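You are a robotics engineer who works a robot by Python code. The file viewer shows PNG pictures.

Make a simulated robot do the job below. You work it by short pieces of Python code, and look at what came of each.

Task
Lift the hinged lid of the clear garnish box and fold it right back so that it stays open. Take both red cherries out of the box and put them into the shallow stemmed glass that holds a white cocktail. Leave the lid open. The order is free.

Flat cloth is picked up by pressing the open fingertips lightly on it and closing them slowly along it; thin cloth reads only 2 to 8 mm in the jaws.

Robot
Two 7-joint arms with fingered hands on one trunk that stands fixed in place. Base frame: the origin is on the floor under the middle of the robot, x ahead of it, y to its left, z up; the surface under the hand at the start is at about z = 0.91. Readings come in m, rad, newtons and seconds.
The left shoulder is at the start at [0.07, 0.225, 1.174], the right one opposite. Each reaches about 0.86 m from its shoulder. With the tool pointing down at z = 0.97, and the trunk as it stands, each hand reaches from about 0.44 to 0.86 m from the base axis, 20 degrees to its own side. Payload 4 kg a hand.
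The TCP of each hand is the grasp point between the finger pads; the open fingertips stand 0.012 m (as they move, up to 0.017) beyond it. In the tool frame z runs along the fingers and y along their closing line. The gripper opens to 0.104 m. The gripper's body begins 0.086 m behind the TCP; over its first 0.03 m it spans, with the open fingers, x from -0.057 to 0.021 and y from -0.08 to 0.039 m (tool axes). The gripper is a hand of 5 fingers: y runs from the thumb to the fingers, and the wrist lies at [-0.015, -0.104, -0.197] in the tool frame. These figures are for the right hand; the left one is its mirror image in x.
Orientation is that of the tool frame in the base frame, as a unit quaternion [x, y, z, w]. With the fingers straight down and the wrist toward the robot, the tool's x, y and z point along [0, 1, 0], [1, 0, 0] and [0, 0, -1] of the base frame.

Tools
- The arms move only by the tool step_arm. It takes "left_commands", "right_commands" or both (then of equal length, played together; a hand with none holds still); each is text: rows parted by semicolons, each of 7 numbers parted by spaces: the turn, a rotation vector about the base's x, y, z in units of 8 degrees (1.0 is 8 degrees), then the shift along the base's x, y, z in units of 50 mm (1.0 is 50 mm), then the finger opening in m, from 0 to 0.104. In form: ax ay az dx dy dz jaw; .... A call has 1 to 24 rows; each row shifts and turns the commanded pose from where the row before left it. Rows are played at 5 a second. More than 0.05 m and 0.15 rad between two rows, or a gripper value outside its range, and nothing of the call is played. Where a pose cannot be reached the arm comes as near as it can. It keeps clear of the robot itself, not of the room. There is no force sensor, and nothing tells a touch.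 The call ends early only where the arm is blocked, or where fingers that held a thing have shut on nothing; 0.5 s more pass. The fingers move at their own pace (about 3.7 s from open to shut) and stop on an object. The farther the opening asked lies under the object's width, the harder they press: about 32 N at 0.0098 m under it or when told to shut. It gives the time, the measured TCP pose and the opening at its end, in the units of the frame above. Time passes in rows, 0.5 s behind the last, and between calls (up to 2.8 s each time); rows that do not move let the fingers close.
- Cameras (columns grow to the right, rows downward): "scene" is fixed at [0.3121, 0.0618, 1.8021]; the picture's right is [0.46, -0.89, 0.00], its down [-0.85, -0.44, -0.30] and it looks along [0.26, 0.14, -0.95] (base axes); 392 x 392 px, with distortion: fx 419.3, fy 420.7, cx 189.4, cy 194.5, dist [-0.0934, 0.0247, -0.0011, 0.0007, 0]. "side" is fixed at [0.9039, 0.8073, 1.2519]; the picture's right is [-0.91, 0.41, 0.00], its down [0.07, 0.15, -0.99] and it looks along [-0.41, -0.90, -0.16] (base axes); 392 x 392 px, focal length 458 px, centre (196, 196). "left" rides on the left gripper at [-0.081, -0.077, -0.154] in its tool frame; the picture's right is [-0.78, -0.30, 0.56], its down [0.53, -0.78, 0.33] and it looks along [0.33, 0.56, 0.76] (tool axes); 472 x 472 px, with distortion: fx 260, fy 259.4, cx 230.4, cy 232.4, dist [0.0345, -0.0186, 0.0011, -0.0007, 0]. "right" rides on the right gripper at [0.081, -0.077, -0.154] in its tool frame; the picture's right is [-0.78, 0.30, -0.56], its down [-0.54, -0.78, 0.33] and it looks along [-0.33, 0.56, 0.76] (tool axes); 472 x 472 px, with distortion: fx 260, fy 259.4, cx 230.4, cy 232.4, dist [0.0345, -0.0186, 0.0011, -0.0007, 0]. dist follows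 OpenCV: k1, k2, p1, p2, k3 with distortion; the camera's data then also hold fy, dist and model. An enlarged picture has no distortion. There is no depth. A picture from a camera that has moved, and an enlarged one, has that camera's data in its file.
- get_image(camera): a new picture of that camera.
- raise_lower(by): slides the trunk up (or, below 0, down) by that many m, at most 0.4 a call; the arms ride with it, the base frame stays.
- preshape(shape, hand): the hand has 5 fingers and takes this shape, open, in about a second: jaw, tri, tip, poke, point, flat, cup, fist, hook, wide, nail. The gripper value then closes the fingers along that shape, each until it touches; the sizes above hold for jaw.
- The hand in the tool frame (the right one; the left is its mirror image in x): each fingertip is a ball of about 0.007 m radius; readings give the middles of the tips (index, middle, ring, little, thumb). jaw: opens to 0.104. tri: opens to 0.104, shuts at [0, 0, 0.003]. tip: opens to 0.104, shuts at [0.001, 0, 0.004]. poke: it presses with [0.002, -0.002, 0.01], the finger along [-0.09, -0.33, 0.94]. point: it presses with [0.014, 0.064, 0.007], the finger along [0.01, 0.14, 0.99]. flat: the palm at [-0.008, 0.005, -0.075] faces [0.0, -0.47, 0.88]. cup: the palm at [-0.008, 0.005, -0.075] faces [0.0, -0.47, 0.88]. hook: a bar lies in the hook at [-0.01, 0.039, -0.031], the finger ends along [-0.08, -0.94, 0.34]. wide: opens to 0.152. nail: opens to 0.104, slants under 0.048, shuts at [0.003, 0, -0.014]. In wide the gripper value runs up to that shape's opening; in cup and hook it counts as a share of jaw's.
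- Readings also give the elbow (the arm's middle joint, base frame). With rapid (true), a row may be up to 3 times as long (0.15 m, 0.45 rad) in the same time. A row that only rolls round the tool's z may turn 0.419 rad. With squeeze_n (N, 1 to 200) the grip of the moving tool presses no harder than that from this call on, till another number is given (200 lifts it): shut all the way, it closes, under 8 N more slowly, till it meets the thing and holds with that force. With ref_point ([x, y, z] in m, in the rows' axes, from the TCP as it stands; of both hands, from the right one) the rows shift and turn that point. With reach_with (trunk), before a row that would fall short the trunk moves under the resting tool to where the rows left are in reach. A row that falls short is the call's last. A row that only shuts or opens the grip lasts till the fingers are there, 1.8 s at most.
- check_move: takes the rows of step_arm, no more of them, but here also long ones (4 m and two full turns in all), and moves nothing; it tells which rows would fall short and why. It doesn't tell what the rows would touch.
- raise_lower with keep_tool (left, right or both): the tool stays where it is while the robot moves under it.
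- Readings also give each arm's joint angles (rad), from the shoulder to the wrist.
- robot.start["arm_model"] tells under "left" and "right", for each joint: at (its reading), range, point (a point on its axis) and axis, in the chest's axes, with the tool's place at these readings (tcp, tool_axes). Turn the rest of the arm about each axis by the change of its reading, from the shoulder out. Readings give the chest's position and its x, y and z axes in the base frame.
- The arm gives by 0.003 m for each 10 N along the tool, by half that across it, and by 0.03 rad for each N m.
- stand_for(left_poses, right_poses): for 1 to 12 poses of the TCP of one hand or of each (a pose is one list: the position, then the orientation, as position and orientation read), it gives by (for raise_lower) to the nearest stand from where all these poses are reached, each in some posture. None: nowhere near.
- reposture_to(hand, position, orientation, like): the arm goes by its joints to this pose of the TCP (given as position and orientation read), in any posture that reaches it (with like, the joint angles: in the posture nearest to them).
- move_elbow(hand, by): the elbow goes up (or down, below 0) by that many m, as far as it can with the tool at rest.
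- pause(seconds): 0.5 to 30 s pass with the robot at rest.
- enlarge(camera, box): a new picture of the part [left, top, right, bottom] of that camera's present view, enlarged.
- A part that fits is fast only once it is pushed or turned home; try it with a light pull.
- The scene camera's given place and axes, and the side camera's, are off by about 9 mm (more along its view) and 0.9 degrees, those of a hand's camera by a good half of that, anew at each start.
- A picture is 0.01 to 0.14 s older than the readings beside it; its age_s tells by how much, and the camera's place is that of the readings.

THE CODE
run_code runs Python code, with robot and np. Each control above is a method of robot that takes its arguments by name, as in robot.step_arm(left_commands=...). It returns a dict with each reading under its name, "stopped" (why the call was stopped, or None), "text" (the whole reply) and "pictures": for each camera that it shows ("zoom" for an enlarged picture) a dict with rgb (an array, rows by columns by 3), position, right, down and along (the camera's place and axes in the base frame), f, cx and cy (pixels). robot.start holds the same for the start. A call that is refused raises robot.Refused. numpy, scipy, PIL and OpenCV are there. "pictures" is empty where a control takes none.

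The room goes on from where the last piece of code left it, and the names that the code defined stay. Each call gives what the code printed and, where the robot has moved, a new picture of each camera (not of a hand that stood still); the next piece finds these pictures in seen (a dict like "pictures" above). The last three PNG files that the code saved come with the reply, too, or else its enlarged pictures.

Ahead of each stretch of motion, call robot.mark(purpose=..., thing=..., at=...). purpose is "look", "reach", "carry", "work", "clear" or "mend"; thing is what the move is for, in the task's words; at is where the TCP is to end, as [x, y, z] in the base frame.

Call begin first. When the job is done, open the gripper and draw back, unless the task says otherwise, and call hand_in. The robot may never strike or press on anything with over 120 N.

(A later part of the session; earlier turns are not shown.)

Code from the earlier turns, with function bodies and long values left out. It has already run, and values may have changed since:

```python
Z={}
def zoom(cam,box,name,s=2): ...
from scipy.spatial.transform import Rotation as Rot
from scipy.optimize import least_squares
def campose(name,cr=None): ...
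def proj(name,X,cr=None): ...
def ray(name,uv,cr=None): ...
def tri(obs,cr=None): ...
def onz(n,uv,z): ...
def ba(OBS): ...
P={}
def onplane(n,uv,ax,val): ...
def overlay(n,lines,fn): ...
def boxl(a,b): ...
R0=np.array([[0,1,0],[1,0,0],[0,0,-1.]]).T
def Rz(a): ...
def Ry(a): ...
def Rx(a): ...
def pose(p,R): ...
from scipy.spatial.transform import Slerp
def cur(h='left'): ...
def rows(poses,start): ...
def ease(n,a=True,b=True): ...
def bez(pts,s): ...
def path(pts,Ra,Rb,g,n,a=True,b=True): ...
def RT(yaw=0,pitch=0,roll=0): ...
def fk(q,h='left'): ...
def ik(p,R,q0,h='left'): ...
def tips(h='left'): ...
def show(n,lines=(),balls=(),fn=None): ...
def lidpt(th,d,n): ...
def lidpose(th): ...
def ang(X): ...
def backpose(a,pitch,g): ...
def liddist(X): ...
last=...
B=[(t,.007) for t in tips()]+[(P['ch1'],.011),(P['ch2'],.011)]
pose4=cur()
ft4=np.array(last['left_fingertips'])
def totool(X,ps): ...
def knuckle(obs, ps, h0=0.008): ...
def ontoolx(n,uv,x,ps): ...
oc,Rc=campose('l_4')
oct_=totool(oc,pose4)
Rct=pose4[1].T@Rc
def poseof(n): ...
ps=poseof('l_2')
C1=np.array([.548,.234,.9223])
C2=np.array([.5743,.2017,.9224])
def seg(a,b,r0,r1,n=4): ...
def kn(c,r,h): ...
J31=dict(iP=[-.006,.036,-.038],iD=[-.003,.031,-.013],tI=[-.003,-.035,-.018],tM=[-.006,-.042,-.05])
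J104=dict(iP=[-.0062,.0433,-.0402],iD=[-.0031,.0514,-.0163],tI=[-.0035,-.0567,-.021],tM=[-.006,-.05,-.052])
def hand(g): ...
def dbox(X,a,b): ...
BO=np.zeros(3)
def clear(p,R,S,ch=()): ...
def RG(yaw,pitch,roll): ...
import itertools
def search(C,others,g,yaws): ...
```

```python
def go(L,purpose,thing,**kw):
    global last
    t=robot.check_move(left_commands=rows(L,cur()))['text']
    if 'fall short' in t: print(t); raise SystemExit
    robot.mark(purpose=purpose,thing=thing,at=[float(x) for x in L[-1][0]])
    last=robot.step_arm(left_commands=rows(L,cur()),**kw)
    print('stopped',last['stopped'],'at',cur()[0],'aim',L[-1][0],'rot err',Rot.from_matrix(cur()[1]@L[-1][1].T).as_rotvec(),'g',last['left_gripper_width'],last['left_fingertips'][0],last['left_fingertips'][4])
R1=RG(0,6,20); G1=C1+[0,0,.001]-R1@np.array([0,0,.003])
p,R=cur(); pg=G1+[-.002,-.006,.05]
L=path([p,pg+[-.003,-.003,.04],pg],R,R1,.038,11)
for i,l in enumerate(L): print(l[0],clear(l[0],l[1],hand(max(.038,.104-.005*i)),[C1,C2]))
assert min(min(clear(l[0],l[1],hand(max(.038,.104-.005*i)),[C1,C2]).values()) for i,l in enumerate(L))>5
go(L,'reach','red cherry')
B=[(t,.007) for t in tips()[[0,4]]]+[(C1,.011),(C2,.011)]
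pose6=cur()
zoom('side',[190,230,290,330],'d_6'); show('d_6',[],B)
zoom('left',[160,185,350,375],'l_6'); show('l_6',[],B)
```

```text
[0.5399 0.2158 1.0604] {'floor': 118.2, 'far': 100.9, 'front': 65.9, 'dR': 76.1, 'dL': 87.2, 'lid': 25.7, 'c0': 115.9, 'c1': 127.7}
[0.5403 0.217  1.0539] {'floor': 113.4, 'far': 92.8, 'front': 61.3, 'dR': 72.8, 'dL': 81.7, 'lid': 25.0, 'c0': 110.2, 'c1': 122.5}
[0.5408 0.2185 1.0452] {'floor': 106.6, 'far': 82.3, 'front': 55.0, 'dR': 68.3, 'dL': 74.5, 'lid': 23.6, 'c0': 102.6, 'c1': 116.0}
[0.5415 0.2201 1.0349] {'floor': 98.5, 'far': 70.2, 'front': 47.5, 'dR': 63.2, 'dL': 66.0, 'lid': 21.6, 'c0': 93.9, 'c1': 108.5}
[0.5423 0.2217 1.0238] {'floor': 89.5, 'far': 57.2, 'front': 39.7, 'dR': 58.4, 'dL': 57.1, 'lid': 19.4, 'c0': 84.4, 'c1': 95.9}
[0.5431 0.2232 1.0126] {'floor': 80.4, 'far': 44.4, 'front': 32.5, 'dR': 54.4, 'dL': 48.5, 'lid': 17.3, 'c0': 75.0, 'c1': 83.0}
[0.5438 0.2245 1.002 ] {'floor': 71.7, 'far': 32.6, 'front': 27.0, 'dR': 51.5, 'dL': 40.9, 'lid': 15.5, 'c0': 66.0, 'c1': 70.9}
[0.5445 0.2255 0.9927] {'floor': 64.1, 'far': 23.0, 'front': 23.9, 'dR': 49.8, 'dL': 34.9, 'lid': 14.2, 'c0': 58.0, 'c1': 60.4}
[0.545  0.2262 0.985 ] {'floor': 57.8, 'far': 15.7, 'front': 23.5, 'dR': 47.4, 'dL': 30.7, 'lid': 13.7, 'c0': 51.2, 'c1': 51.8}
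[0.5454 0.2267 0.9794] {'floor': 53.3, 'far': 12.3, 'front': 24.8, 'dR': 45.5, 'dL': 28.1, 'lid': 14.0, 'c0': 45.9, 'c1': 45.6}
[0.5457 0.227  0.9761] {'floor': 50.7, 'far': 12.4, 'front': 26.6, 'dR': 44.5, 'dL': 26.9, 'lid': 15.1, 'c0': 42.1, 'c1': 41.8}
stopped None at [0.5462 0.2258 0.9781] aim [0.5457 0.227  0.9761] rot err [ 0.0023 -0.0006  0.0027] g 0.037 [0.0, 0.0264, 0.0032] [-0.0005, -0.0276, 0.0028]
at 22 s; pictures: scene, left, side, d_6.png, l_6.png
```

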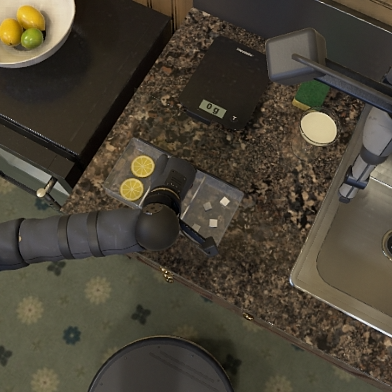

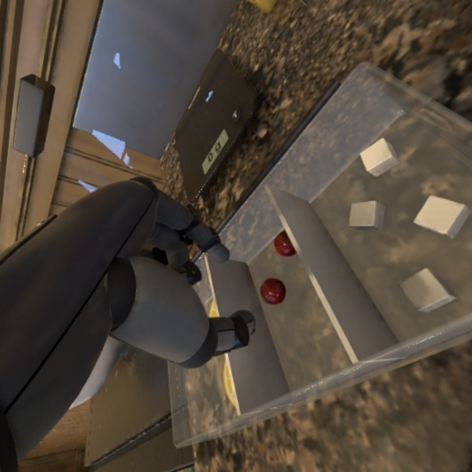

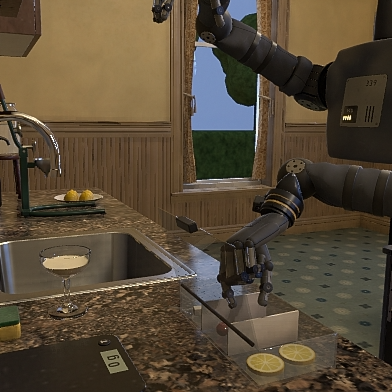

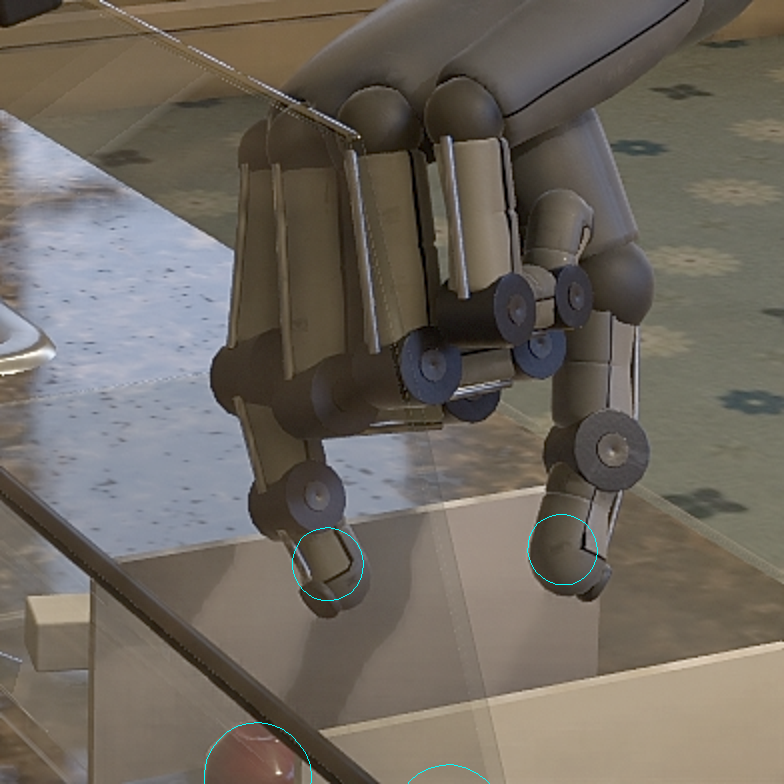

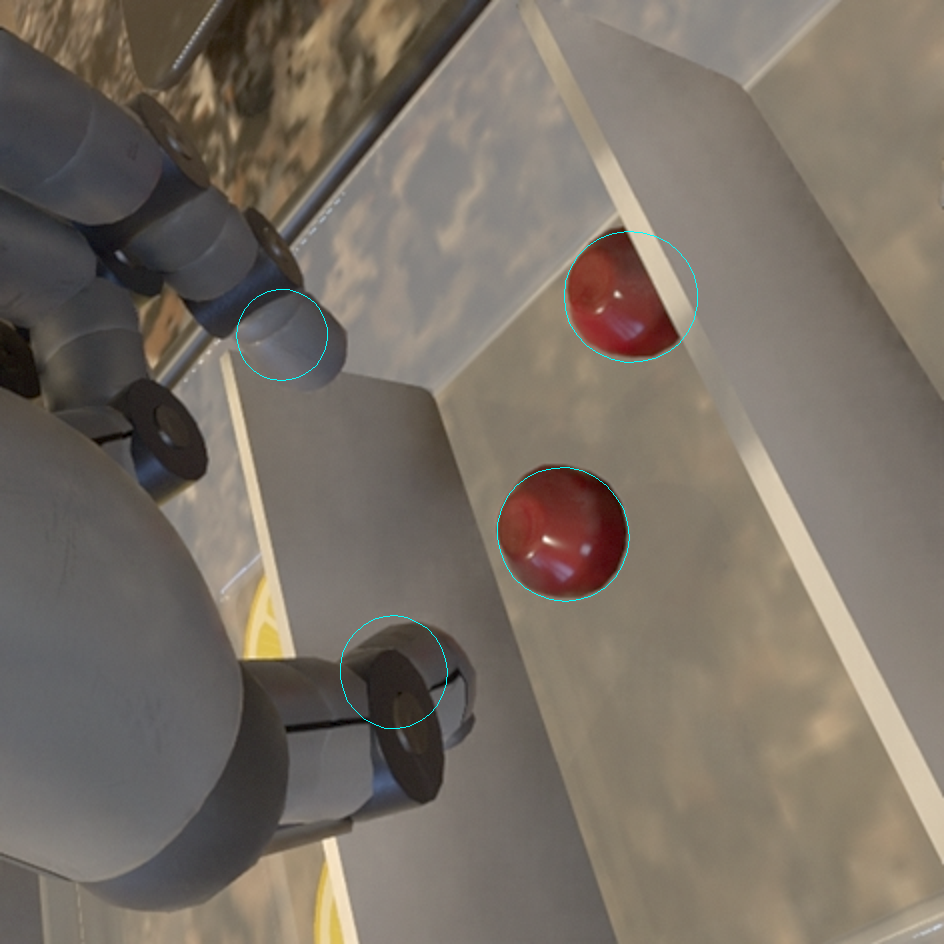

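```python
for nm,a,b in [('iDIP',(316,495),(274,249)),('mDIP',(476,395),(170,428)),('tIP',(613,449),(406,724))]:
    print(nm,*knuckle([('d_6',a,1),('l_6',b,-1)],pose6))
print('iPIP',ontoolx('l_6',(173,141),-.0145,pose6))
for nm,a,b in [('it',(335,575),(303,346)),('tt',(566,558),(417,682))]:
    X,e=tri(dict(d_6=a,l_6=b)); print(nm,X,totool(X,pose6),e)
print(tips()[[0,4]])
print('tM',ontoolx('d_6',(603,290),-.006,pose6),'lP',ontoolx('d_6',(517,313),.053,pose6),'rP',ontoolx('d_6',(433,364),.041,pose6))
print('cam in tool',totool(Z['l_6']['position'],pose6),totool(Z['l_4']['position'],pose4))
print('pose from cam',poseof('l_6')[0],pose6[0], 'fk',fk(np.array(last['left_joint angles']))[0])
print(tri(dict(l_5=(439,487),s_2=(326.5,403.5),l_6=(563,531))))
```

```text
iDIP [-0.0026  0.0308 -0.0103  0.0077] 0.0001
mDIP [ 0.0118  0.0029 -0.0283  0.0092] 0.0004
tIP [-0.0039 -0.0394 -0.0168  0.0065] 0.0005
iPIP [-0.0145  0.0351 -0.0362]
it [0.5707 0.2253 0.9749] [-0.0017  0.0241  0.0054] [np.float64(0.0), np.float64(0.0)]
tt [0.5173 0.2261 0.9701] [-0.0024 -0.0296  0.0046] [np.float64(0.1), np.float64(0.1)]
[[0.5728 0.226  0.9777]
 [0.519  0.2272 0.9726]]
tM [-0.006  -0.0448 -0.0494] lP [ 0.053   0.0114 -0.0428] rP [ 0.041   0.0232 -0.0341]
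cam in tool [-0.0829 -0.0768 -0.1527] [-0.082  -0.0773 -0.155 ]
pose from cam [0.5462 0.2257 0.9752] [0.5462 0.2258 0.9781] fk [0.5451 0.2265 0.976 ]
(array([0.548 , 0.2338, 0.9223]), [np.float64(0.5), np.float64(0.2), np.float64(0.3)])
at 22 s; pictures: none, as the robot has not moved
```

```python
cmd=(np.array([.545,.2256,.9755]),R1)
def go(L,purpose,thing,**kw):
    global last,cmd
    rw=rows(L,cmd)
    t=robot.check_move(left_commands=rw)['text']
    assert 'fall short' not in t,t
    robot.mark(purpose=purpose,thing=thing,at=[float(x) for x in L[-1][0]])
    last=robot.step_arm(left_commands=rw,**kw); cmd=(np.array(L[-1][0]),L[-1][1])
    print('stopped',last['stopped'],'at',cur()[0],'aim',L[-1][0],'rot err',Rot.from_matrix(cur()[1]@L[-1][1].T).as_rotvec(),'g',last['left_gripper_width'],last['left_fingertips'][0],last['left_fingertips'][4])
G1=C1+[0,0,.0018]-R1@np.array([0,0,.003])
L=path([cmd[0],G1+[0,-.002,.025],G1],R1,R1,.038,6)
for l in L: print(l[0],clear(l[0],l[1],hand(.038),[C1,C2]))
L+=[(G1,R1,0)]*2
go(L,'reach','red cherry',squeeze_n=5)
zoom('left',[160,220,300,360],'l_7'); show('l_7',[],[(C1,.011)])
zoom('side',[190,270,290,370],'d_7'); show('d_7')
```

```text
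[0.5455 0.2266 0.9709] {'floor': 46.3, 'far': 19.6, 'front': 27.7, 'dR': 42.1, 'dL': 26.7, 'lid': 21.2, 'c0': 34.1, 'c1': 36.2}
[0.5463 0.2283 0.9624] {'floor': 37.8, 'far': 15.6, 'front': 24.7, 'dR': 39.2, 'dL': 24.7, 'lid': 18.2, 'c0': 26.7, 'c1': 29.8}
[0.547  0.2301 0.9516] {'floor': 26.9, 'far': 13.5, 'front': 21.7, 'dR': 35.4, 'dL': 22.9, 'lid': 14.7, 'c0': 18.2, 'c1': 22.6}
[0.5475 0.2316 0.9405] {'floor': 15.9, 'far': 12.4, 'front': 18.0, 'dR': 30.7, 'dL': 21.4, 'lid': 11.4, 'c0': 11.7, 'c1': 17.0}
[0.5477 0.2326 0.9317] {'floor': 7.1, 'far': 10.8, 'front': 14.2, 'dR': 26.7, 'dL': 13.3, 'lid': 9.0, 'c0': 9.0, 'c1': 13.1}
[0.5477 0.233  0.9269] {'floor': 2.2, 'far': 10.8, 'front': 13.1, 'dR': 24.4, 'dL': 8.7, 'lid': 7.7, 'c0': 8.4, 'c1': 10.4}
stopped None at [0.5485 0.2321 0.9289] aim [0.5477 0.233  0.9269] rot err [0.0023 0.0022 0.0032] g 0.0132 [-0.0007, 0.0123, 0.0054] [0.0011, -0.0186, 0.0032]
at 25 s; pictures: scene, left, side, l_7.png, d_7.png
```

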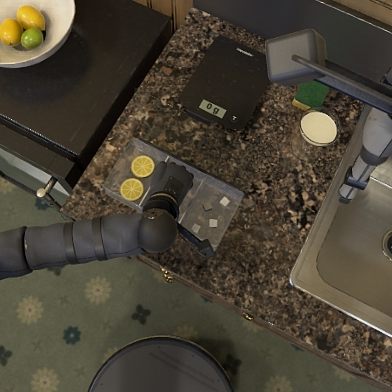

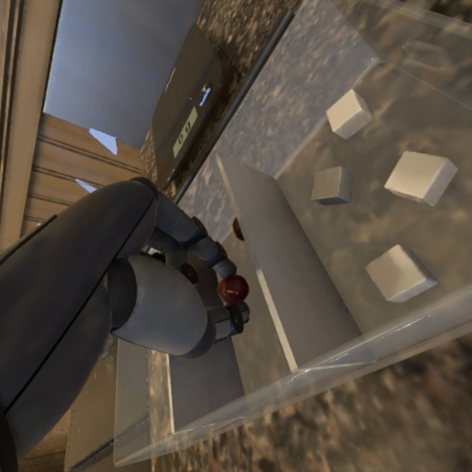

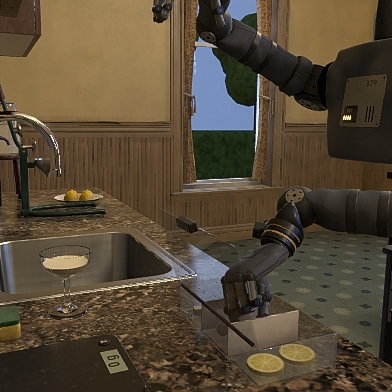

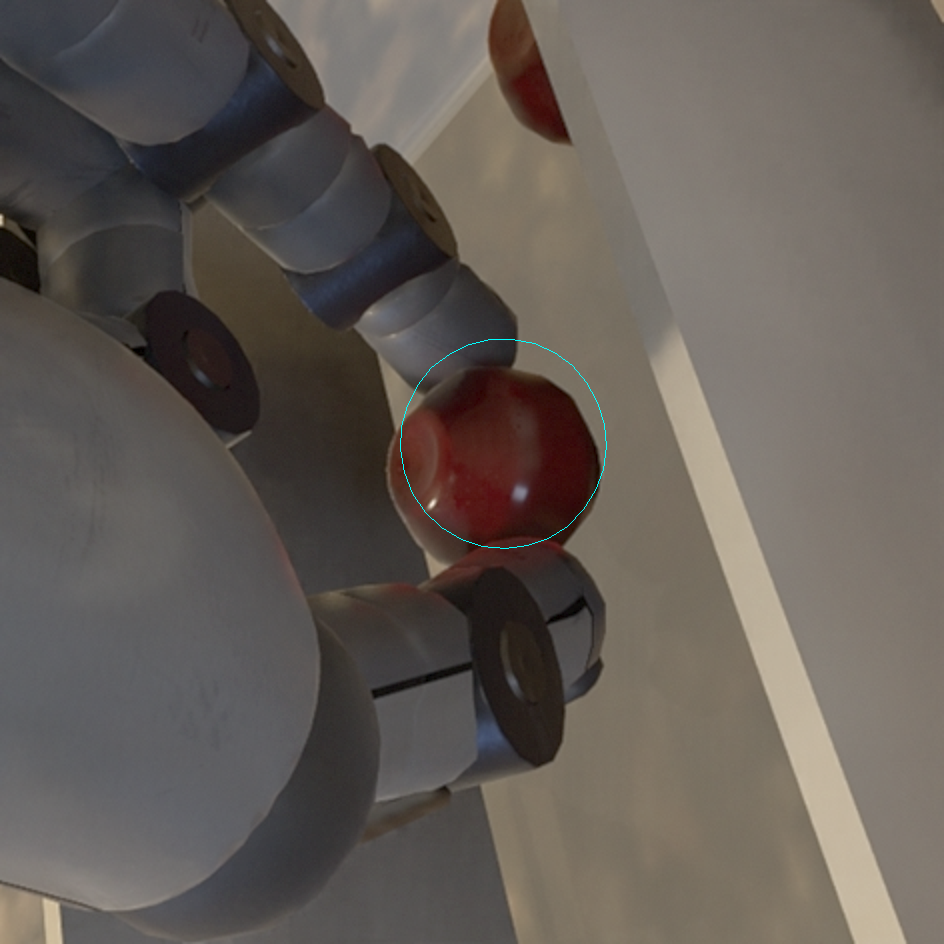

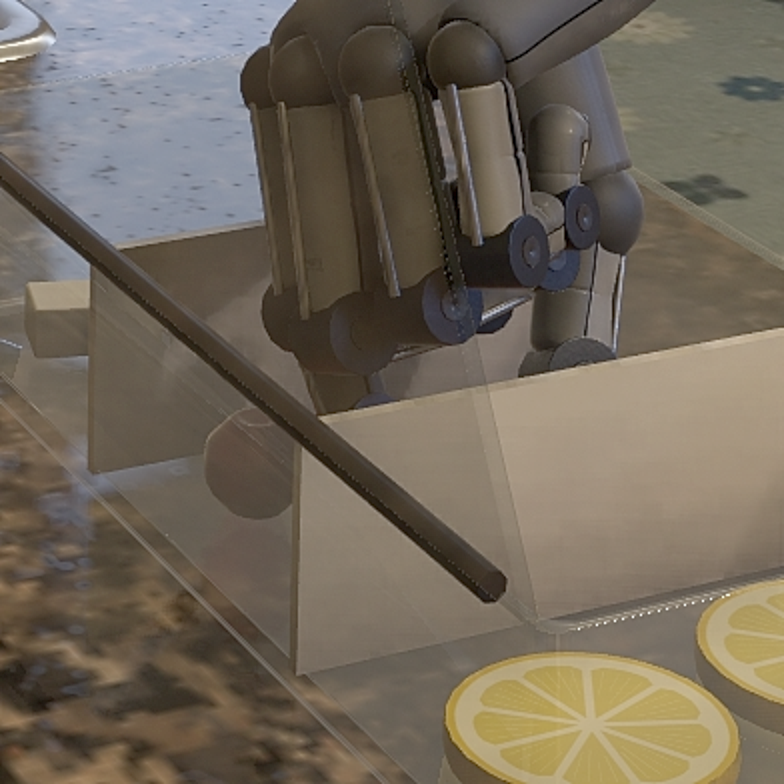

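```python
def fitcirc(obs,v0):
    def f(v): return [np.linalg.norm(onz(n,uv,v[2])[:2]-v[:2])-v[3] for n in obs for uv in obs[n]]
    s=least_squares(f,v0); return s.x,np.abs(s.fun).max()
print('rim',fitcirc(dict(s_gl=[(191,330),(400,169),(594,370),(420,527),(260,205),(540,490)],d_gl=[(174,165),(420,91),(615,135),(330,206)],r_gl=[(252,400),(430,229),(726,540),(570,697),(340,595)]),[.787,.005,1.02,.04]))
print('liq',fitcirc(dict(s_gl=[(350,224),(548,400),(215,280),(470,265),(530,475)],d_gl=[(430,178),(320,187),(500,181)],r_gl=[(385,303),(658,570),(275,345),(570,402),(630,665)]),[.787,.005,1.0,.04]))
GL=np.array([.7876,.0045,1.022])
RGl=RG(3,24,6)
cher_t=np.array([0,-.003,.005])
D1=np.array([.7886,.0045,1.026])-RGl@cher_t
from scipy.interpolate import CubicSpline,PchipInterpolator
def spline(pts,n,a=True,b=True):
    pts=np.array(pts,float); u=np.r_[0,np.cumsum(np.linalg.norm(np.diff(pts,axis=0),axis=1))]; u/=u[-1]
    c=PchipInterpolator(u,pts); return [(c(min(s,1)),min(s,1)) for s in ease(n,a,b)]
def armclear(L,q):
    out=[]
    for l in L:
        q,e=ik(l[0],l[1],q); pts=fk(q)[2]
        X=np.array([pts[3]+(pts[5]-pts[3])*t for t in np.linspace(0,1,12)])
        out.append((round(e,3),round(float(lid3(X).min()-.055),3),q.round(2)))
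    return out
_ld=liddist
def lid3(X): return np.hypot(_ld(X),np.maximum(np.abs(X[:,1]-.217)-.136,0))
liddist=lid3
up=G1+[-.004,-.012,.065]
L1=path([G1,G1+[-.001,-.002,.035],up],R1,R1,0,6,True,False)
sl=Slerp([0,1],Rot.from_matrix([R1,RGl]))
L2=[(p_,sl(min(1,s*1.5)).as_matrix(),0) for p_,s in spline([up,[.546,.17,1.035],[.565,.075,1.06],[.63,.005,1.07],[.72,-.003,1.072],D1+[-.012,0,.032],D1],18,False,True)]
for l,a in zip(L1+L2,armclear(L1+L2,np.array(last['left_joint angles']))):
    c=clear(l[0],l[1],hand(.02)); X=hand(.02); W=X[:,:3]@l[1].T+l[0]
    rim=(np.hypot(np.linalg.norm(W[:,:2]-GL[:2],axis=1)-.044,W[:,2]-GL[2])-X[:,3]).min()
    print(l[0],min(c.items(),key=lambda x:x[1]),round(rim,3),a)
print(robot.check_move(left_commands=rows(L1+L2,cmd))['text'])
```

```text
rim (array([0.788 , 0.0044, 1.0223, 0.0428]), np.float64(0.0019907091508078525))
liq (array([0.7872, 0.0043, 1.0033, 0.0403]), np.float64(0.0016373949371396648))
[0.5475 0.2326 0.932 ] ('floor', 8.3) 0.238 (np.float64(0.0), 0.155, array([ 0.59,  0.69, -1.04,  1.81,  0.05, -1.35,  0.89]))
[0.5472 0.2319 0.9403] ('far', 14.3) 0.237 (np.float64(0.0), 0.157, array([ 0.6 ,  0.69, -1.04,  1.83,  0.06, -1.37,  0.88]))
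[0.5467 0.2306 0.9511] ('far', 17.9) 0.237 (np.float64(0.0), 0.161, array([ 0.61,  0.7 , -1.03,  1.86,  0.08, -1.39,  0.87]))
[0.546  0.2284 0.9639] ('far', 20.6) 0.236 (np.float64(0.0), 0.165, array([ 0.62,  0.7 , -1.02,  1.88,  0.09, -1.43,  0.86]))
[0.545  0.2252 0.9778] ('far', 27.2) 0.237 (np.float64(0.0), 0.169, array([ 0.64,  0.7 , -1.01,  1.91,  0.11, -1.46,  0.85]))
[0.5437 0.221  0.9919] ('lid', 32.8) 0.235 (np.float64(0.0), 0.174, array([ 0.66,  0.69, -1.  ,  1.94,  0.13, -1.5 ,  0.84]))
[0.5444 0.1958 1.0179] ('lid', 39.7) 0.222 (np.float64(0.0), 0.186, array([ 0.69,  0.65, -1.  ,  1.99,  0.12, -1.57,  0.85]))
[0.5461 0.1681 1.0358] ('lid', 43.5) 0.21 (np.float64(0.0), 0.196, array([ 0.72,  0.59, -1.01,  2.  ,  0.09, -1.62,  0.87]))
[0.55   0.1361 1.0467] ('lid', 43.3) 0.197 (np.float64(0.0), 0.201, array([ 0.74,  0.51, -1.03,  1.99,  0.04, -1.65,  0.9 ]))
[0.5568 0.1027 1.0547] ('lid', 39.7) 0.18 (np.float64(0.0), 0.201, array([ 0.76,  0.43, -1.05,  1.95, -0.  , -1.66,  0.93]))
[0.5657 0.0732 1.0603] ('lid', 34.9) 0.165 (np.float64(0.0), 0.201, array([ 0.78,  0.35, -1.07,  1.9 , -0.05, -1.66,  0.95]))
[0.5815 0.0446 1.0646] ('lid', 37.7) 0.147 (np.float64(0.0), 0.196, array([ 0.81,  0.28, -1.08,  1.82, -0.08, -1.63,  0.98]))
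[0.6039 0.0194 1.0679] ('lid', 34.1) 0.124 (np.float64(0.0), 0.185, array([ 0.84,  0.21, -1.09,  1.71, -0.11, -1.57,  1.  ]))
[0.6277 0.0055 1.0699] ('lid', 31.2) 0.103 (np.float64(0.0), 0.171, array([ 0.86,  0.17, -1.09,  1.61, -0.12, -1.49,  1.02]))
[0.6521 0.0015 1.0708] ('lid', 30.9) 0.083 (np.float64(0.0), 0.154, array([ 0.89,  0.15, -1.08,  1.53, -0.13, -1.41,  1.04]))
[ 0.6785 -0.0012  1.0715] ('lid', 36.6) 0.065 (np.float64(0.0), 0.136, array([ 0.92,  0.12, -1.07,  1.42, -0.12, -1.33,  1.04]))
[ 0.7038 -0.0027  1.0719] ('lid', 47.1) 0.052 (np.float64(0.0), 0.119, array([ 0.96,  0.08, -1.06,  1.3 , -0.1 , -1.26,  1.03]))
[ 0.7263 -0.0028  1.0719] ('lid', 57.0) 0.044 (np.float64(0.0), 0.105, array([ 1.  ,  0.05, -1.05,  1.18, -0.09, -1.19,  1.02]))
[ 0.7489 -0.0001  1.0702] ('lid', 56.8) 0.032 (np.float64(0.0), 0.09, array([ 1.03,  0.02, -1.04,  1.06, -0.08, -1.11,  1.01]))
[0.7672 0.0029 1.0672] ('lid', 57.2) 0.028 (np.float64(0.0), 0.079, array([ 1.06, -0.02, -1.04,  0.94, -0.07, -1.04,  1.01]))
[0.778  0.0039 1.0634] ('lid', 58.8) 0.028 (np.float64(0.0), 0.071, array([ 1.08, -0.04, -1.04,  0.86, -0.07, -0.99,  1.01]))
[0.784  0.0039 1.0544] ('lid', 56.2) 0.025 (np.float64(0.0), 0.064, array([ 1.09, -0.06, -1.04,  0.79, -0.07, -0.94,  1.02]))
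[0.7877 0.0039 1.0423] ('lid', 50.7) 0.016 (np.float64(0.0), 0.055, array([ 1.09, -0.08, -1.04,  0.73, -0.09, -0.9 ,  1.04]))
[0.7893 0.0039 1.0318] ('lid', 46.6) 0.007 (np.float64(0.0), 0.049, array([ 1.09, -0.1 , -1.05,  0.68, -0.1 , -0.86,  1.06]))
every row is in reach
left fingertips at the last pose, as now bent (base frame): [[0.803, 0.004, 1.033], [0.766, 0.007, 1.081], [0.757, 0.022, 1.087], [0.755, 0.032, 1.094], [0.774, 0.005, 1.022]]
at 25 s; pictures: scene, side
```

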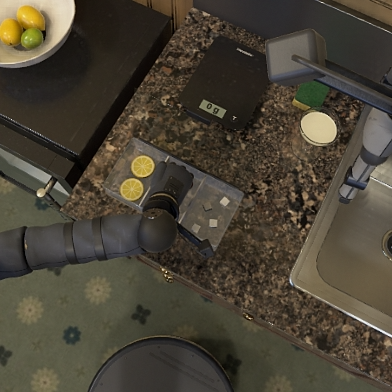

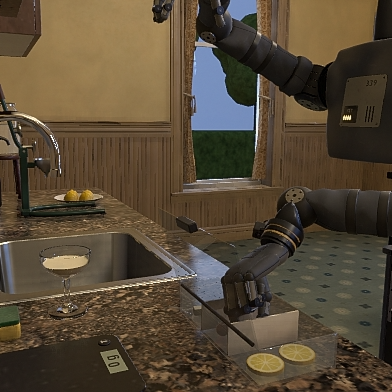

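```python
go(L1,'carry','red cherry')
zoom('left',[160,220,300,360],'l_8'); show('l_8')
```

```text
stopped None at [0.5456 0.2211 0.9931] aim [0.5437 0.221  0.9919] rot err [ 0.0023 -0.0006  0.0027] g 0.014 [-0.0009, 0.0126, 0.0042] [0.0003, -0.0187, 0.0024]
at 26 s; pictures: scene, left, side, l_8.png
```

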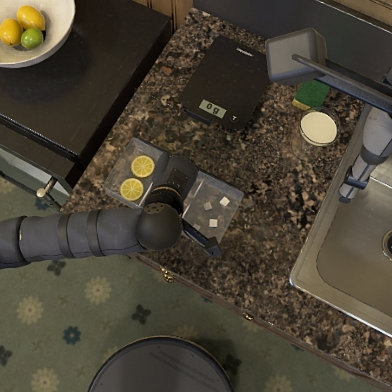

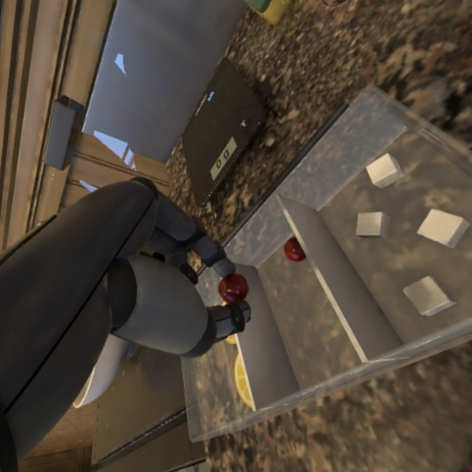

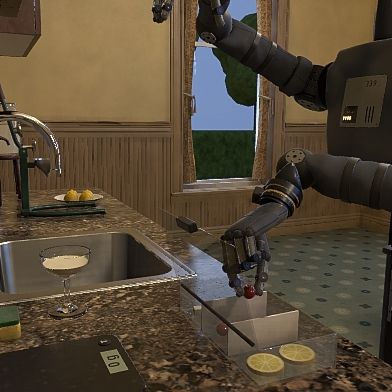

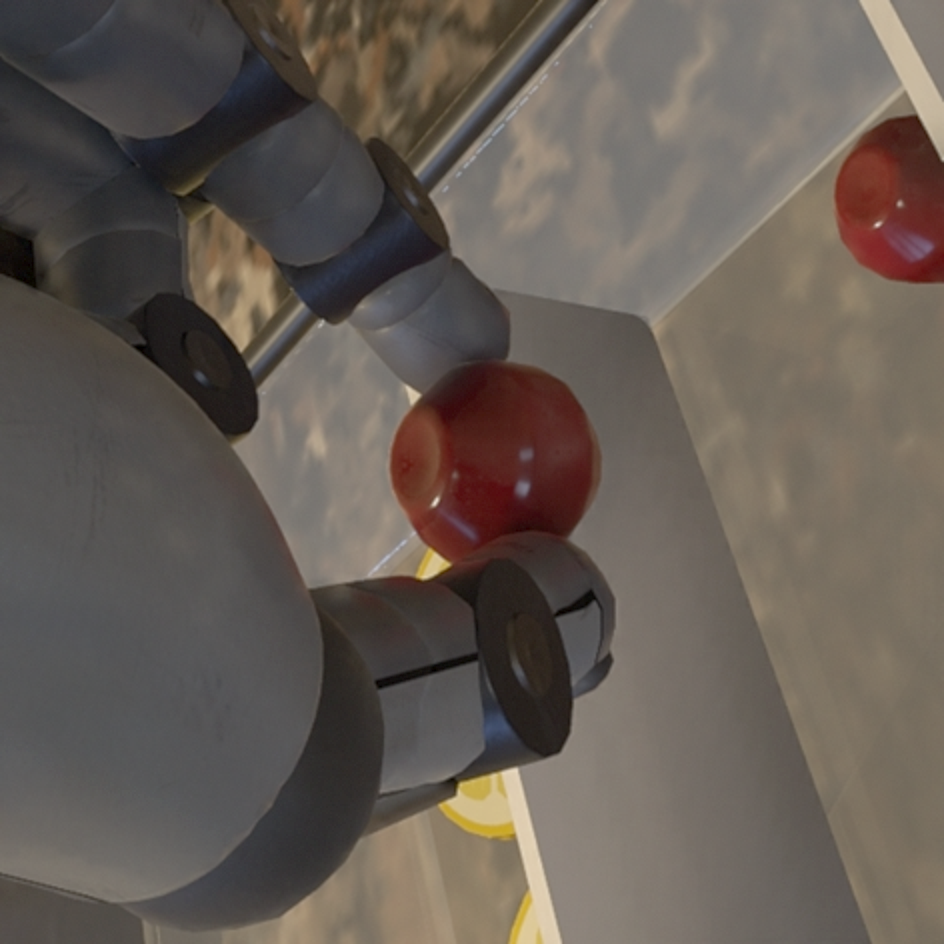

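```python
D1=np.array([.7945,.0045,1.026])-RGl@cher_t
L2=[(p_,sl(min(1,s*1.5)).as_matrix(),0) for p_,s in spline([up,[.546,.17,1.035],[.565,.075,1.06],[.63,.005,1.07],[.72,-.003,1.072],D1+[-.012,0,.032],D1],20,True,True)]
go(L2,'carry','red cherry')
zoom('side',[20,210,130,320],'d_9'); show('d_9')
t_=np.linspace(0,2*np.pi,40); rimL=[np.c_[GL[0]+.043*np.cos(t_),GL[1]+.043*np.sin(t_),0*t_+1.022]]
zoom('left',[130,190,330,390],'l_9'); show('l_9',rimL)
zoom('scene',[280,90,360,170],'s_9'); show('s_9')
```

```text
stopped None at [0.7965 0.0049 1.033 ] aim [0.7952 0.0039 1.0318] rot err [-0.0011  0.0022  0.0045] g 0.0128 [-0.0007, 0.0131, 0.0052] [0.0008, -0.0188, 0.0027]
at 31 s; pictures: scene, left, side, d_9.png, l_9.png, s_9.png
```

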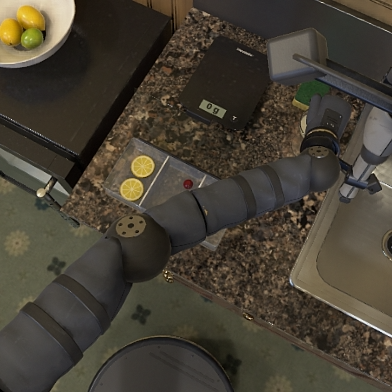

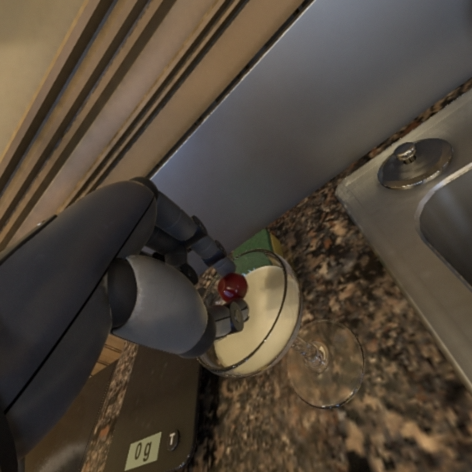

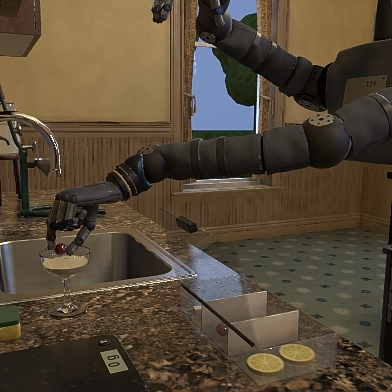

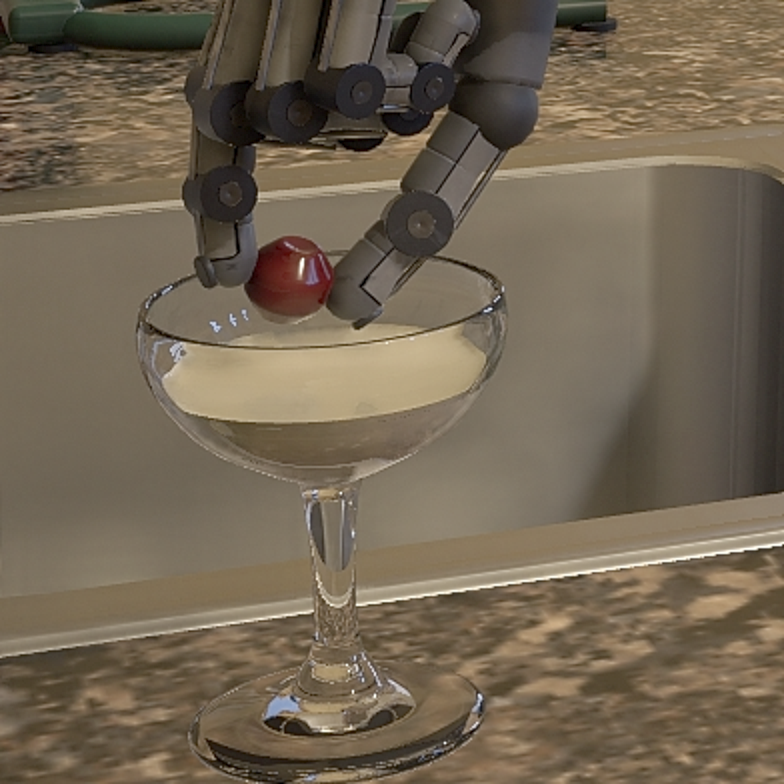

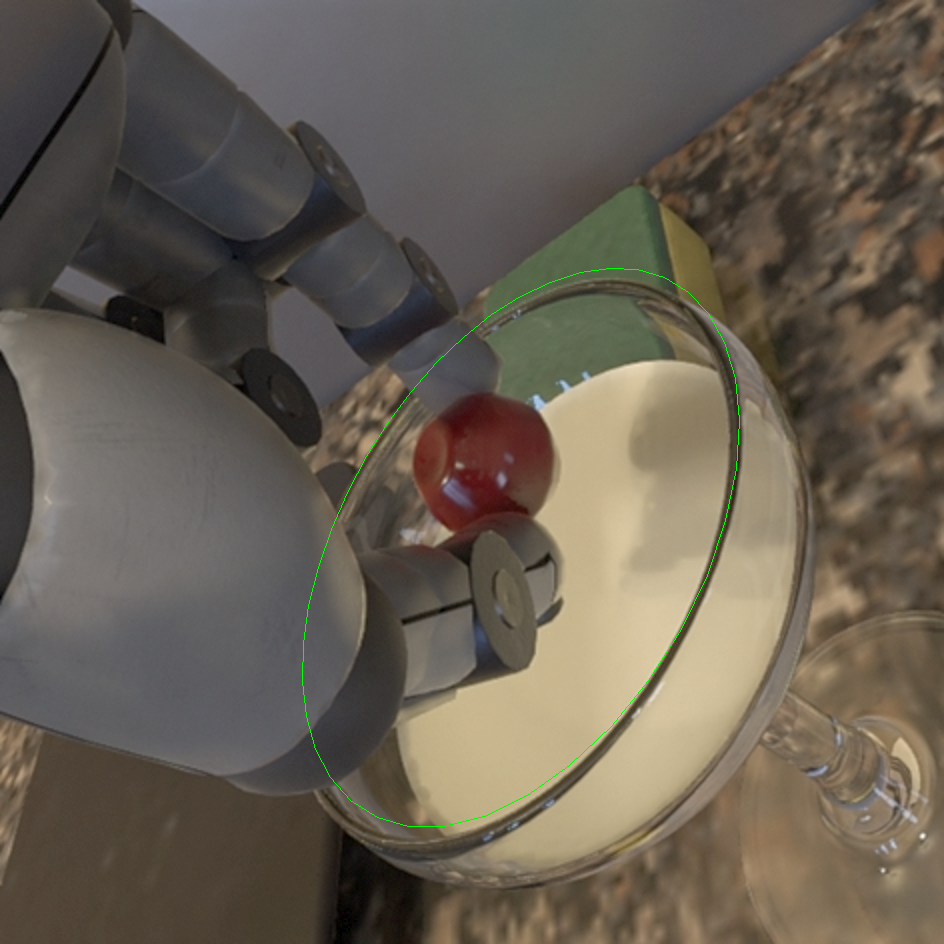

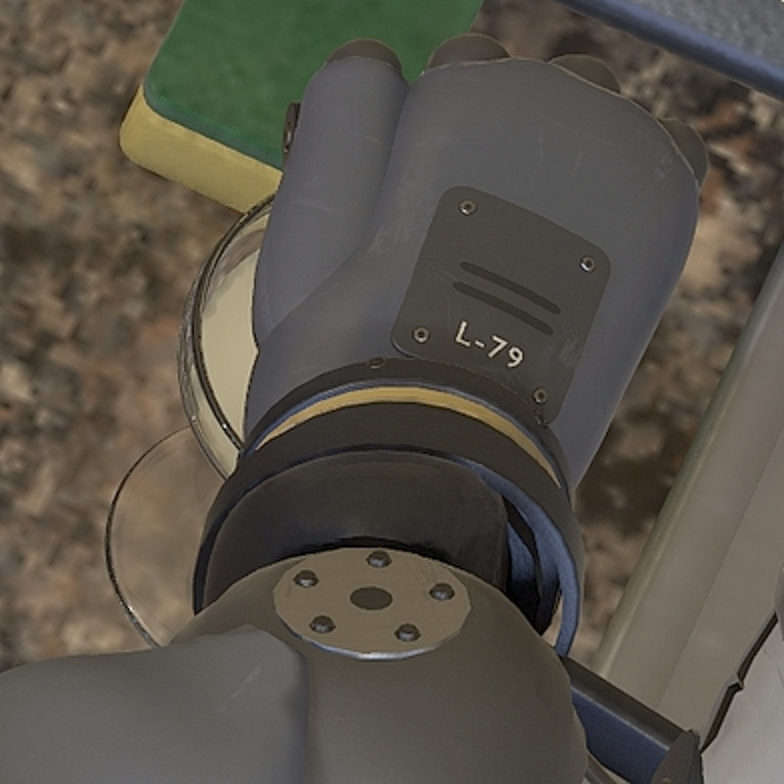

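```python
go([(D1,RGl,.03)],'clear','red cherry')
zoom('side',[20,210,130,320],'d_9'); show('d_9')
zoom('left',[130,190,330,390],'l_9'); show('l_9')
pose9=cur()
```

```text
stopped None at [0.7962 0.0054 1.0327] aim [0.7952 0.0039 1.0318] rot err [-0.0011  0.0022  0.0045] g 0.0288 [-0.0001, 0.0219, 0.0047] [0.0001, -0.0223, 0.0026]
at 33 s; pictures: scene, left, side, d_9.png, l_9.png
```

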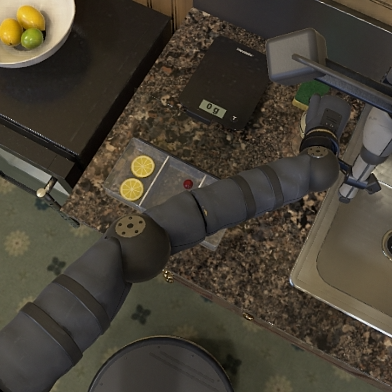

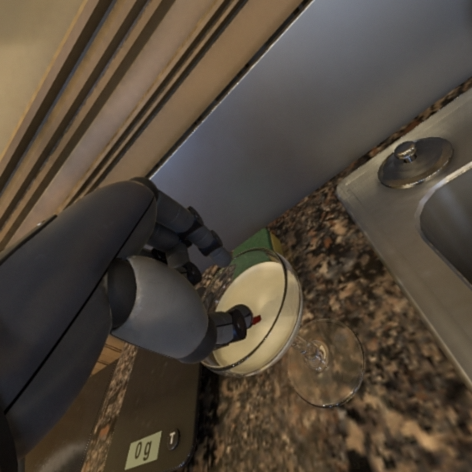

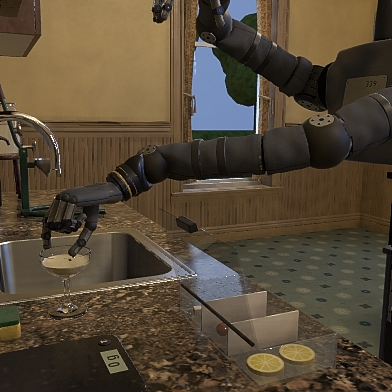

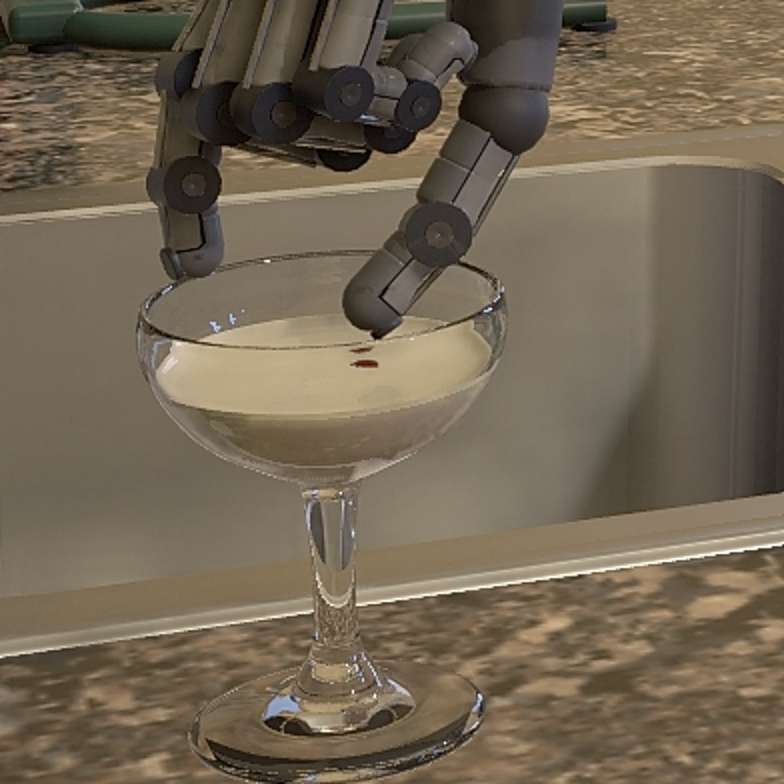

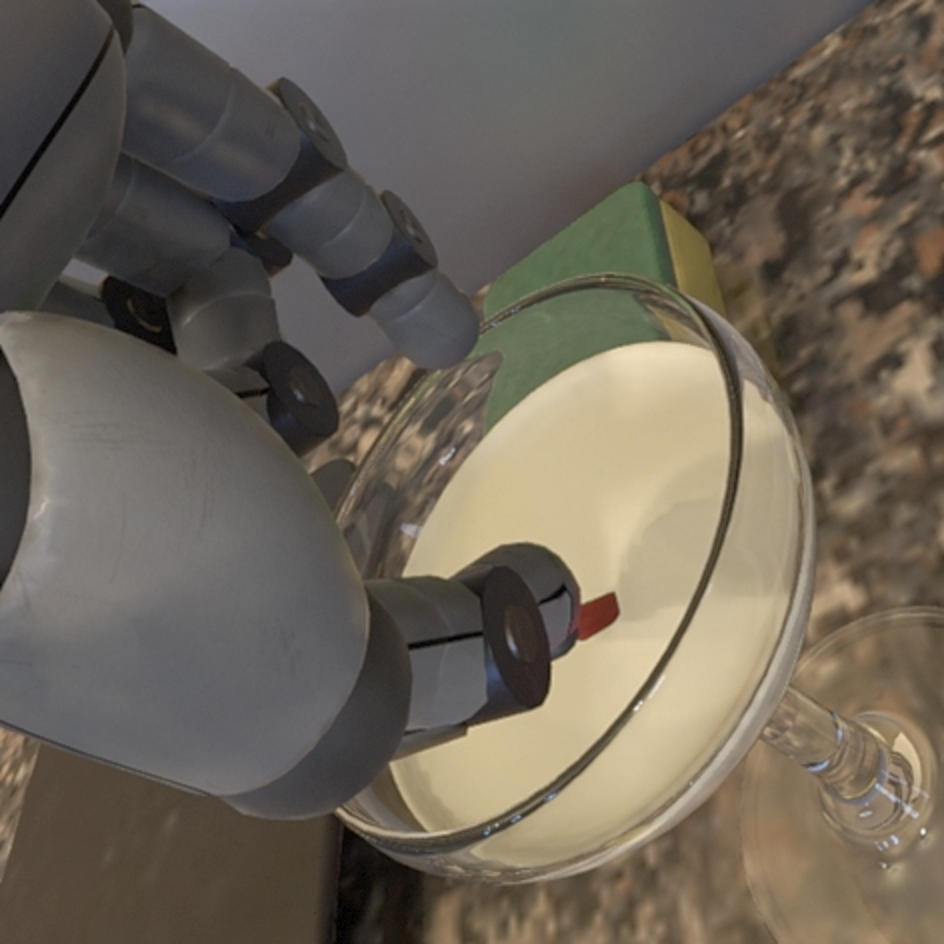

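```python
ps=(cmd[0],cmd[1]); print(poseof('l_9')[0],cmd[0])
for nm,a,b in [('iDIP',(194,186),(409,231)),('mDIP',(348,148),(298,392)),('tIP',(440,233),(517,640))]:
    print(nm,*knuckle([('d_9',a,1),('l_9',b,-1)],ps))
print('iPIP',ontoolx('l_9',(310,126),-.0145,ps),'tM',ontoolx('d_9',(504,118),-.006,ps),'rP',ontoolx('d_9',(280,113),.041,ps),'lP',ontoolx('d_9',(349,93),.053,ps))
print(last['left_fingertips'])
from scipy.optimize import minimize
def clearf(p,R,S,ch=()):
    X=S[:,:3]@R.T+p; r=S[:,3]; Y=X-BO
    Xs=Y.copy(); Xs[:,0]+=np.clip(.964-Y[:,2],0,.06)*.065
    D=dict(floor=X[:,2]-.912,far=dbox(Xs,[.5995,.08,.9],[.63,.36,.969]),front=dbox(Y,[.460,.08,.9],[.476,.36,.9645]),dR=dbox(Y,[.47,.16,.9],[.6,.174,.961]),dL=dbox(Y,[.47,.2622,.9],[.6,.275,.961]),lid=liddist(Y))
    for i,c in enumerate(ch): D['c%d'%i]=np.linalg.norm(X-c,axis=1)-.011
    return {k:float((v-r).min()*1000) for k,v in D.items()}
def entry(v,g):
    yaw,pi,ro,dist,h=v
    R=RG(yaw,pi,ro); u=R[:,1].copy(); u[2]=0; u/=np.linalg.norm(u)
    it=C2+u*dist/1000+[0,0,h/1000]
    return it-R@np.array([0,g/2+.007,.0036]),R
for g in (.036,.044,.052,.06):
  for hmax in (6,9,12):
    S=hand(g); Sc=hand(.018)
    def cost(v):
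        p,R=entry(v,g); a=clearf(p,R,S,[C2]); b=clearf(p,R,Sc)
        a['floor']+=1;b['floor']+=1;a['c0']+=1
        x=np.array(list(a.values())+list(b.values()))
        return np.log(np.exp(-3*x).sum())/3+max(0,v[4]-hmax)*3
    best=min((minimize(cost,[y,8,8,19.5,5],method='Nelder-Mead',options=dict(maxfev=700)) for y in (-45,-25,-5)),key=lambda s:s.fun)
    p,R=entry(best.x,g); print(g,hmax,best.x.round(1),p,{k:round(v,1) for k,v in clearf(p,R,S,[C2]).items()})
```

```text
[0.7967 0.0043 1.0302] [0.7952 0.0039 1.0318]
iDIP [-0.0028  0.0285 -0.0111  0.0066] 0.0006
mDIP [ 0.0114  0.0012 -0.0321  0.0089] 0.0004
tIP [-0.0061 -0.0347 -0.0179  0.0034] 0.0018
iPIP [-0.0145  0.0315 -0.0389] tM [-0.006  -0.0399 -0.0504] rP [ 0.041   0.0239 -0.0357] lP [ 0.053   0.0133 -0.0454]
[[-0.0001, 0.0219, 0.0047], [0.0075, -0.0045, -0.0476], [0.0251, -0.0057, -0.056], [0.0354, -0.0077, -0.062], [0.0001, -0.0223, 0.0026]]
0.036 6 [-40.3  13.7  12.9  14.5   6. ] [0.566  0.2084 0.926 ] {'floor': -2.0, 'far': -0.8, 'front': 25.3, 'dR': -1.1, 'dL': 19.1, 'lid': -1.2, 'c0': -2.1}
0.036 9 [-45.1  15.3  13.5  14.3   9. ] [0.5665 0.2092 0.9284] {'floor': -0.3, 'far': 1.2, 'front': 26.9, 'dR': 0.3, 'dL': 13.8, 'lid': 0.9, 'c0': -0.9}
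0.036 12 [-44.2  17.4  11.7  13.7  11.9] [0.5662 0.2095 0.9304] {'floor': 0.8, 'far': 3.0, 'front': 26.3, 'dR': 1.7, 'dL': 12.5, 'lid': 1.9, 'c0': 0.4}
0.044 6 [-44.2  11.3  13.3  14.8   6. ] [0.5639 0.2116 0.9263] {'floor': -1.5, 'far': -0.3, 'front': 26.0, 'dR': -0.4, 'dL': 14.2, 'lid': -0.6, 'c0': -1.8}
0.044 9 [-38.9  12.7   7.2  13.7   9. ] [0.5623 0.2114 0.9285] {'floor': -0.1, 'far': 0.1, 'front': 26.2, 'dR': 4.0, 'dL': 14.0, 'lid': -0.3, 'c0': -1.4}
0.044 12 [-40.6  12.7   8.6  13.3  12. ] [0.5623 0.212  0.9316] {'floor': 3.0, 'far': 1.7, 'front': 27.3, 'dR': 3.6, 'dL': 15.0, 'lid': 1.2, 'c0': 0.1}
0.052 6 [-48.5   9.5  13.9  15.4   6. ] [0.5624 0.2149 0.9265] {'floor': -1.0, 'far': 0.1, 'front': 27.1, 'dR': 0.0, 'dL': 8.2, 'lid': -0.1, 'c0': -1.3}
0.052 9 [-44.3  11.7   9.9  14.5   9. ] [0.5611 0.2147 0.9283] {'floor': -0.6, 'far': 0.9, 'front': 25.8, 'dR': 3.0, 'dL': 9.2, 'lid': 0.3, 'c0': -0.7}
0.052 12 [-48.9  10.7  12.5  14.3  12. ] [0.5619 0.2159 0.9318] {'floor': 3.6, 'far': 3.2, 'front': 29.1, 'dR': 2.0, 'dL': 6.6, 'lid': 2.3, 'c0': 0.8}
0.06 6 [-53.    7.6  13.9  15.9   6. ] [0.5614 0.2186 0.9271] {'floor': 0.1, 'far': 0.2, 'front': 29.3, 'dR': -0.1, 'dL': 0.8, 'lid': 0.7, 'c0': -0.8}
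0.06 9 [-50.9   9.3  14.5  15.5   9. ] [0.5607 0.2184 0.9291] {'floor': 1.1, 'far': 2.6, 'front': 26.9, 'dR': 1.5, 'dL': 1.7, 'lid': 1.2, 'c0': 0.2}
0.06 12 [-48.5  11.   15.5  14.6  12. ] [0.5596 0.2186 0.931 ] {'floor': 2.0, 'far': 6.5, 'front': 23.6, 'dR': 2.5, 'dL': 2.5, 'lid': 2.1, 'c0': 1.1}
at 33 s; pictures: none, as the robot has not moved
```

```python
rng=np.random.default_rng(0)
def RY(yaw,pi,ro): return Rz(yaw)@Ry(-pi)@Rx(ro)@R0   # pinch axis set by yaw,pitch; roll about it
def mir(S,h): 
    S=S.copy()
    if h=='right': S[:,0]*=-1
    return S
import time
for h in ('left','right'):
    S=mir(hand(.029),h);Sc=mir(hand(.018),h)
    def ps_(v):
        R=RY(*v[:3]); return C2-R@np.array([v[3]/1000,v[4]/1000,.003+v[5]/1000]),R
    def cost(v):
        p,R=ps_(v); a=clearf(p,R,S,[C2]); b=clearf(p,R,Sc)
        a['floor']+=1;b['floor']+=1;a['c0']+=1.5
        x=np.array(list(a.values())+list(b.values()))
        return (-x).max()+np.log(np.exp(-3*(x-x.min())).sum())/3+max(0,np.hypot(v[3],v[5])-3.5)*3
    out=[]
    for y in range(-150,181,30):
        for ro in (-35,0,35):
            s=minimize(cost,[y+.1,5,ro+.1,.5,.5,2],method='SLSQP',options=dict(maxiter=60,eps=.02)); out.append(s)
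    out.sort(key=lambda s:s.fun); seen_=[]
    for s in out:
        if any(np.abs(s.x[:3]-t).max()<8 for t in seen_): continue
        seen_.append(s.x[:3]); p,R=ps_(s.x)
        print(h,s.x.round(1),{k:round(v,1) for k,v in clearf(p,R,S,[C2]).items()})
        if len(seen_)>6: break
```

```text
left [113.9 -15.8   6.9  -1.   -4.4   3.4] {'floor': -0.9, 'far': 0.3, 'front': 37.6, 'dR': -0.1, 'dL': 0.1, 'lid': 0.6, 'c0': 0.2}
left [-136.2  -10.5   42.4    1.1   -6.7    3.3] {'floor': -0.2, 'far': 5.5, 'front': 11.3, 'dR': -0.3, 'dL': -0.1, 'lid': -0.7, 'c0': -2.0}
left [ 94.4 -15.3   7.8  -1.5  -6.1   3. ] {'floor': -1.4, 'far': 5.2, 'front': 46.5, 'dR': -1.0, 'dL': -0.8, 'lid': 0.6, 'c0': -1.5}
left [-131.5    4.4   28.9    1.1   -7.     3.3] {'floor': 4.4, 'far': 5.9, 'front': 38.1, 'dR': -0.5, 'dL': -0.3, 'lid': -0.9, 'c0': -2.3}
left [-37.5  15.7  10.4   1.6   6.2   3.1] {'floor': -1.9, 'far': -0.3, 'front': 24.5, 'dR': -0.4, 'dL': 18.1, 'lid': -0.8, 'c0': -2.2}
left [ 67.7  -6.6 -18.1  -3.3  -7.4   1.2] {'floor': -0.2, 'far': 4.1, 'front': 35.1, 'dR': -1.5, 'dL': -1.2, 'lid': -1.0, 'c0': -2.7}
left [-1.4 18.5 -0.2  0.8  8.2  3.4] {'floor': -3.4, 'far': 1.7, 'front': 18.7, 'dR': 11.7, 'dL': 8.6, 'lid': -2.9, 'c0': -4.2}
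right [-30792.3 -32835.3     64.9     49.6  23402.3    -36.1] {'floor': 22594.8, 'far': 23292.9, 'front': 23335.8, 'dR': 23312.1, 'dL': 23317.6, 'lid': 23150.5, 'c0': 23347.0}
right [ 3044.   2946.8   304.5     0.9 -2468.7     2.2] {'floor': 2181.3, 'far': 2287.7, 'front': 2244.7, 'dR': 2253.4, 'dL': 2251.2, 'lid': 2170.2, 'c0': 2312.3}
right [ 48.8   8.1 -42.9  -2.    5.2   2.8] {'floor': -0.0, 'far': 6.5, 'front': 0.9, 'dR': 0.0, 'dL': 3.0, 'lid': -0.2, 'c0': -1.2}
right [-113.1    1.9   33.2    0.8    5.3    3.4] {'floor': 4.7, 'far': 6.8, 'front': 2.5, 'dR': -0.2, 'dL': 0.1, 'lid': -0.1, 'c0': -1.4}
right [ 64.6   4.8 -40.7  -2.6  -5.8   2.3] {'floor': 1.9, 'far': 6.7, 'front': 10.7, 'dR': -0.2, 'dL': 0.0, 'lid': -0.2, 'c0': -1.2}
right [-56.1  20.4   1.9   1.3  -1.2   3.2] {'floor': -1.5, 'far': 1.2, 'front': 39.3, 'dR': -0.2, 'dL': 0.1, 'lid': -0.3, 'c0': 3.4}
right [136.3 -15.9  -6.1  -0.   -6.4   3.4] {'floor': -1.5, 'far': 3.7, 'front': 40.4, 'dR': -0.5, 'dL': -0.2, 'lid': -0.6, 'c0': -1.8}
at 33 s; pictures: none, as the robot has not moved
```

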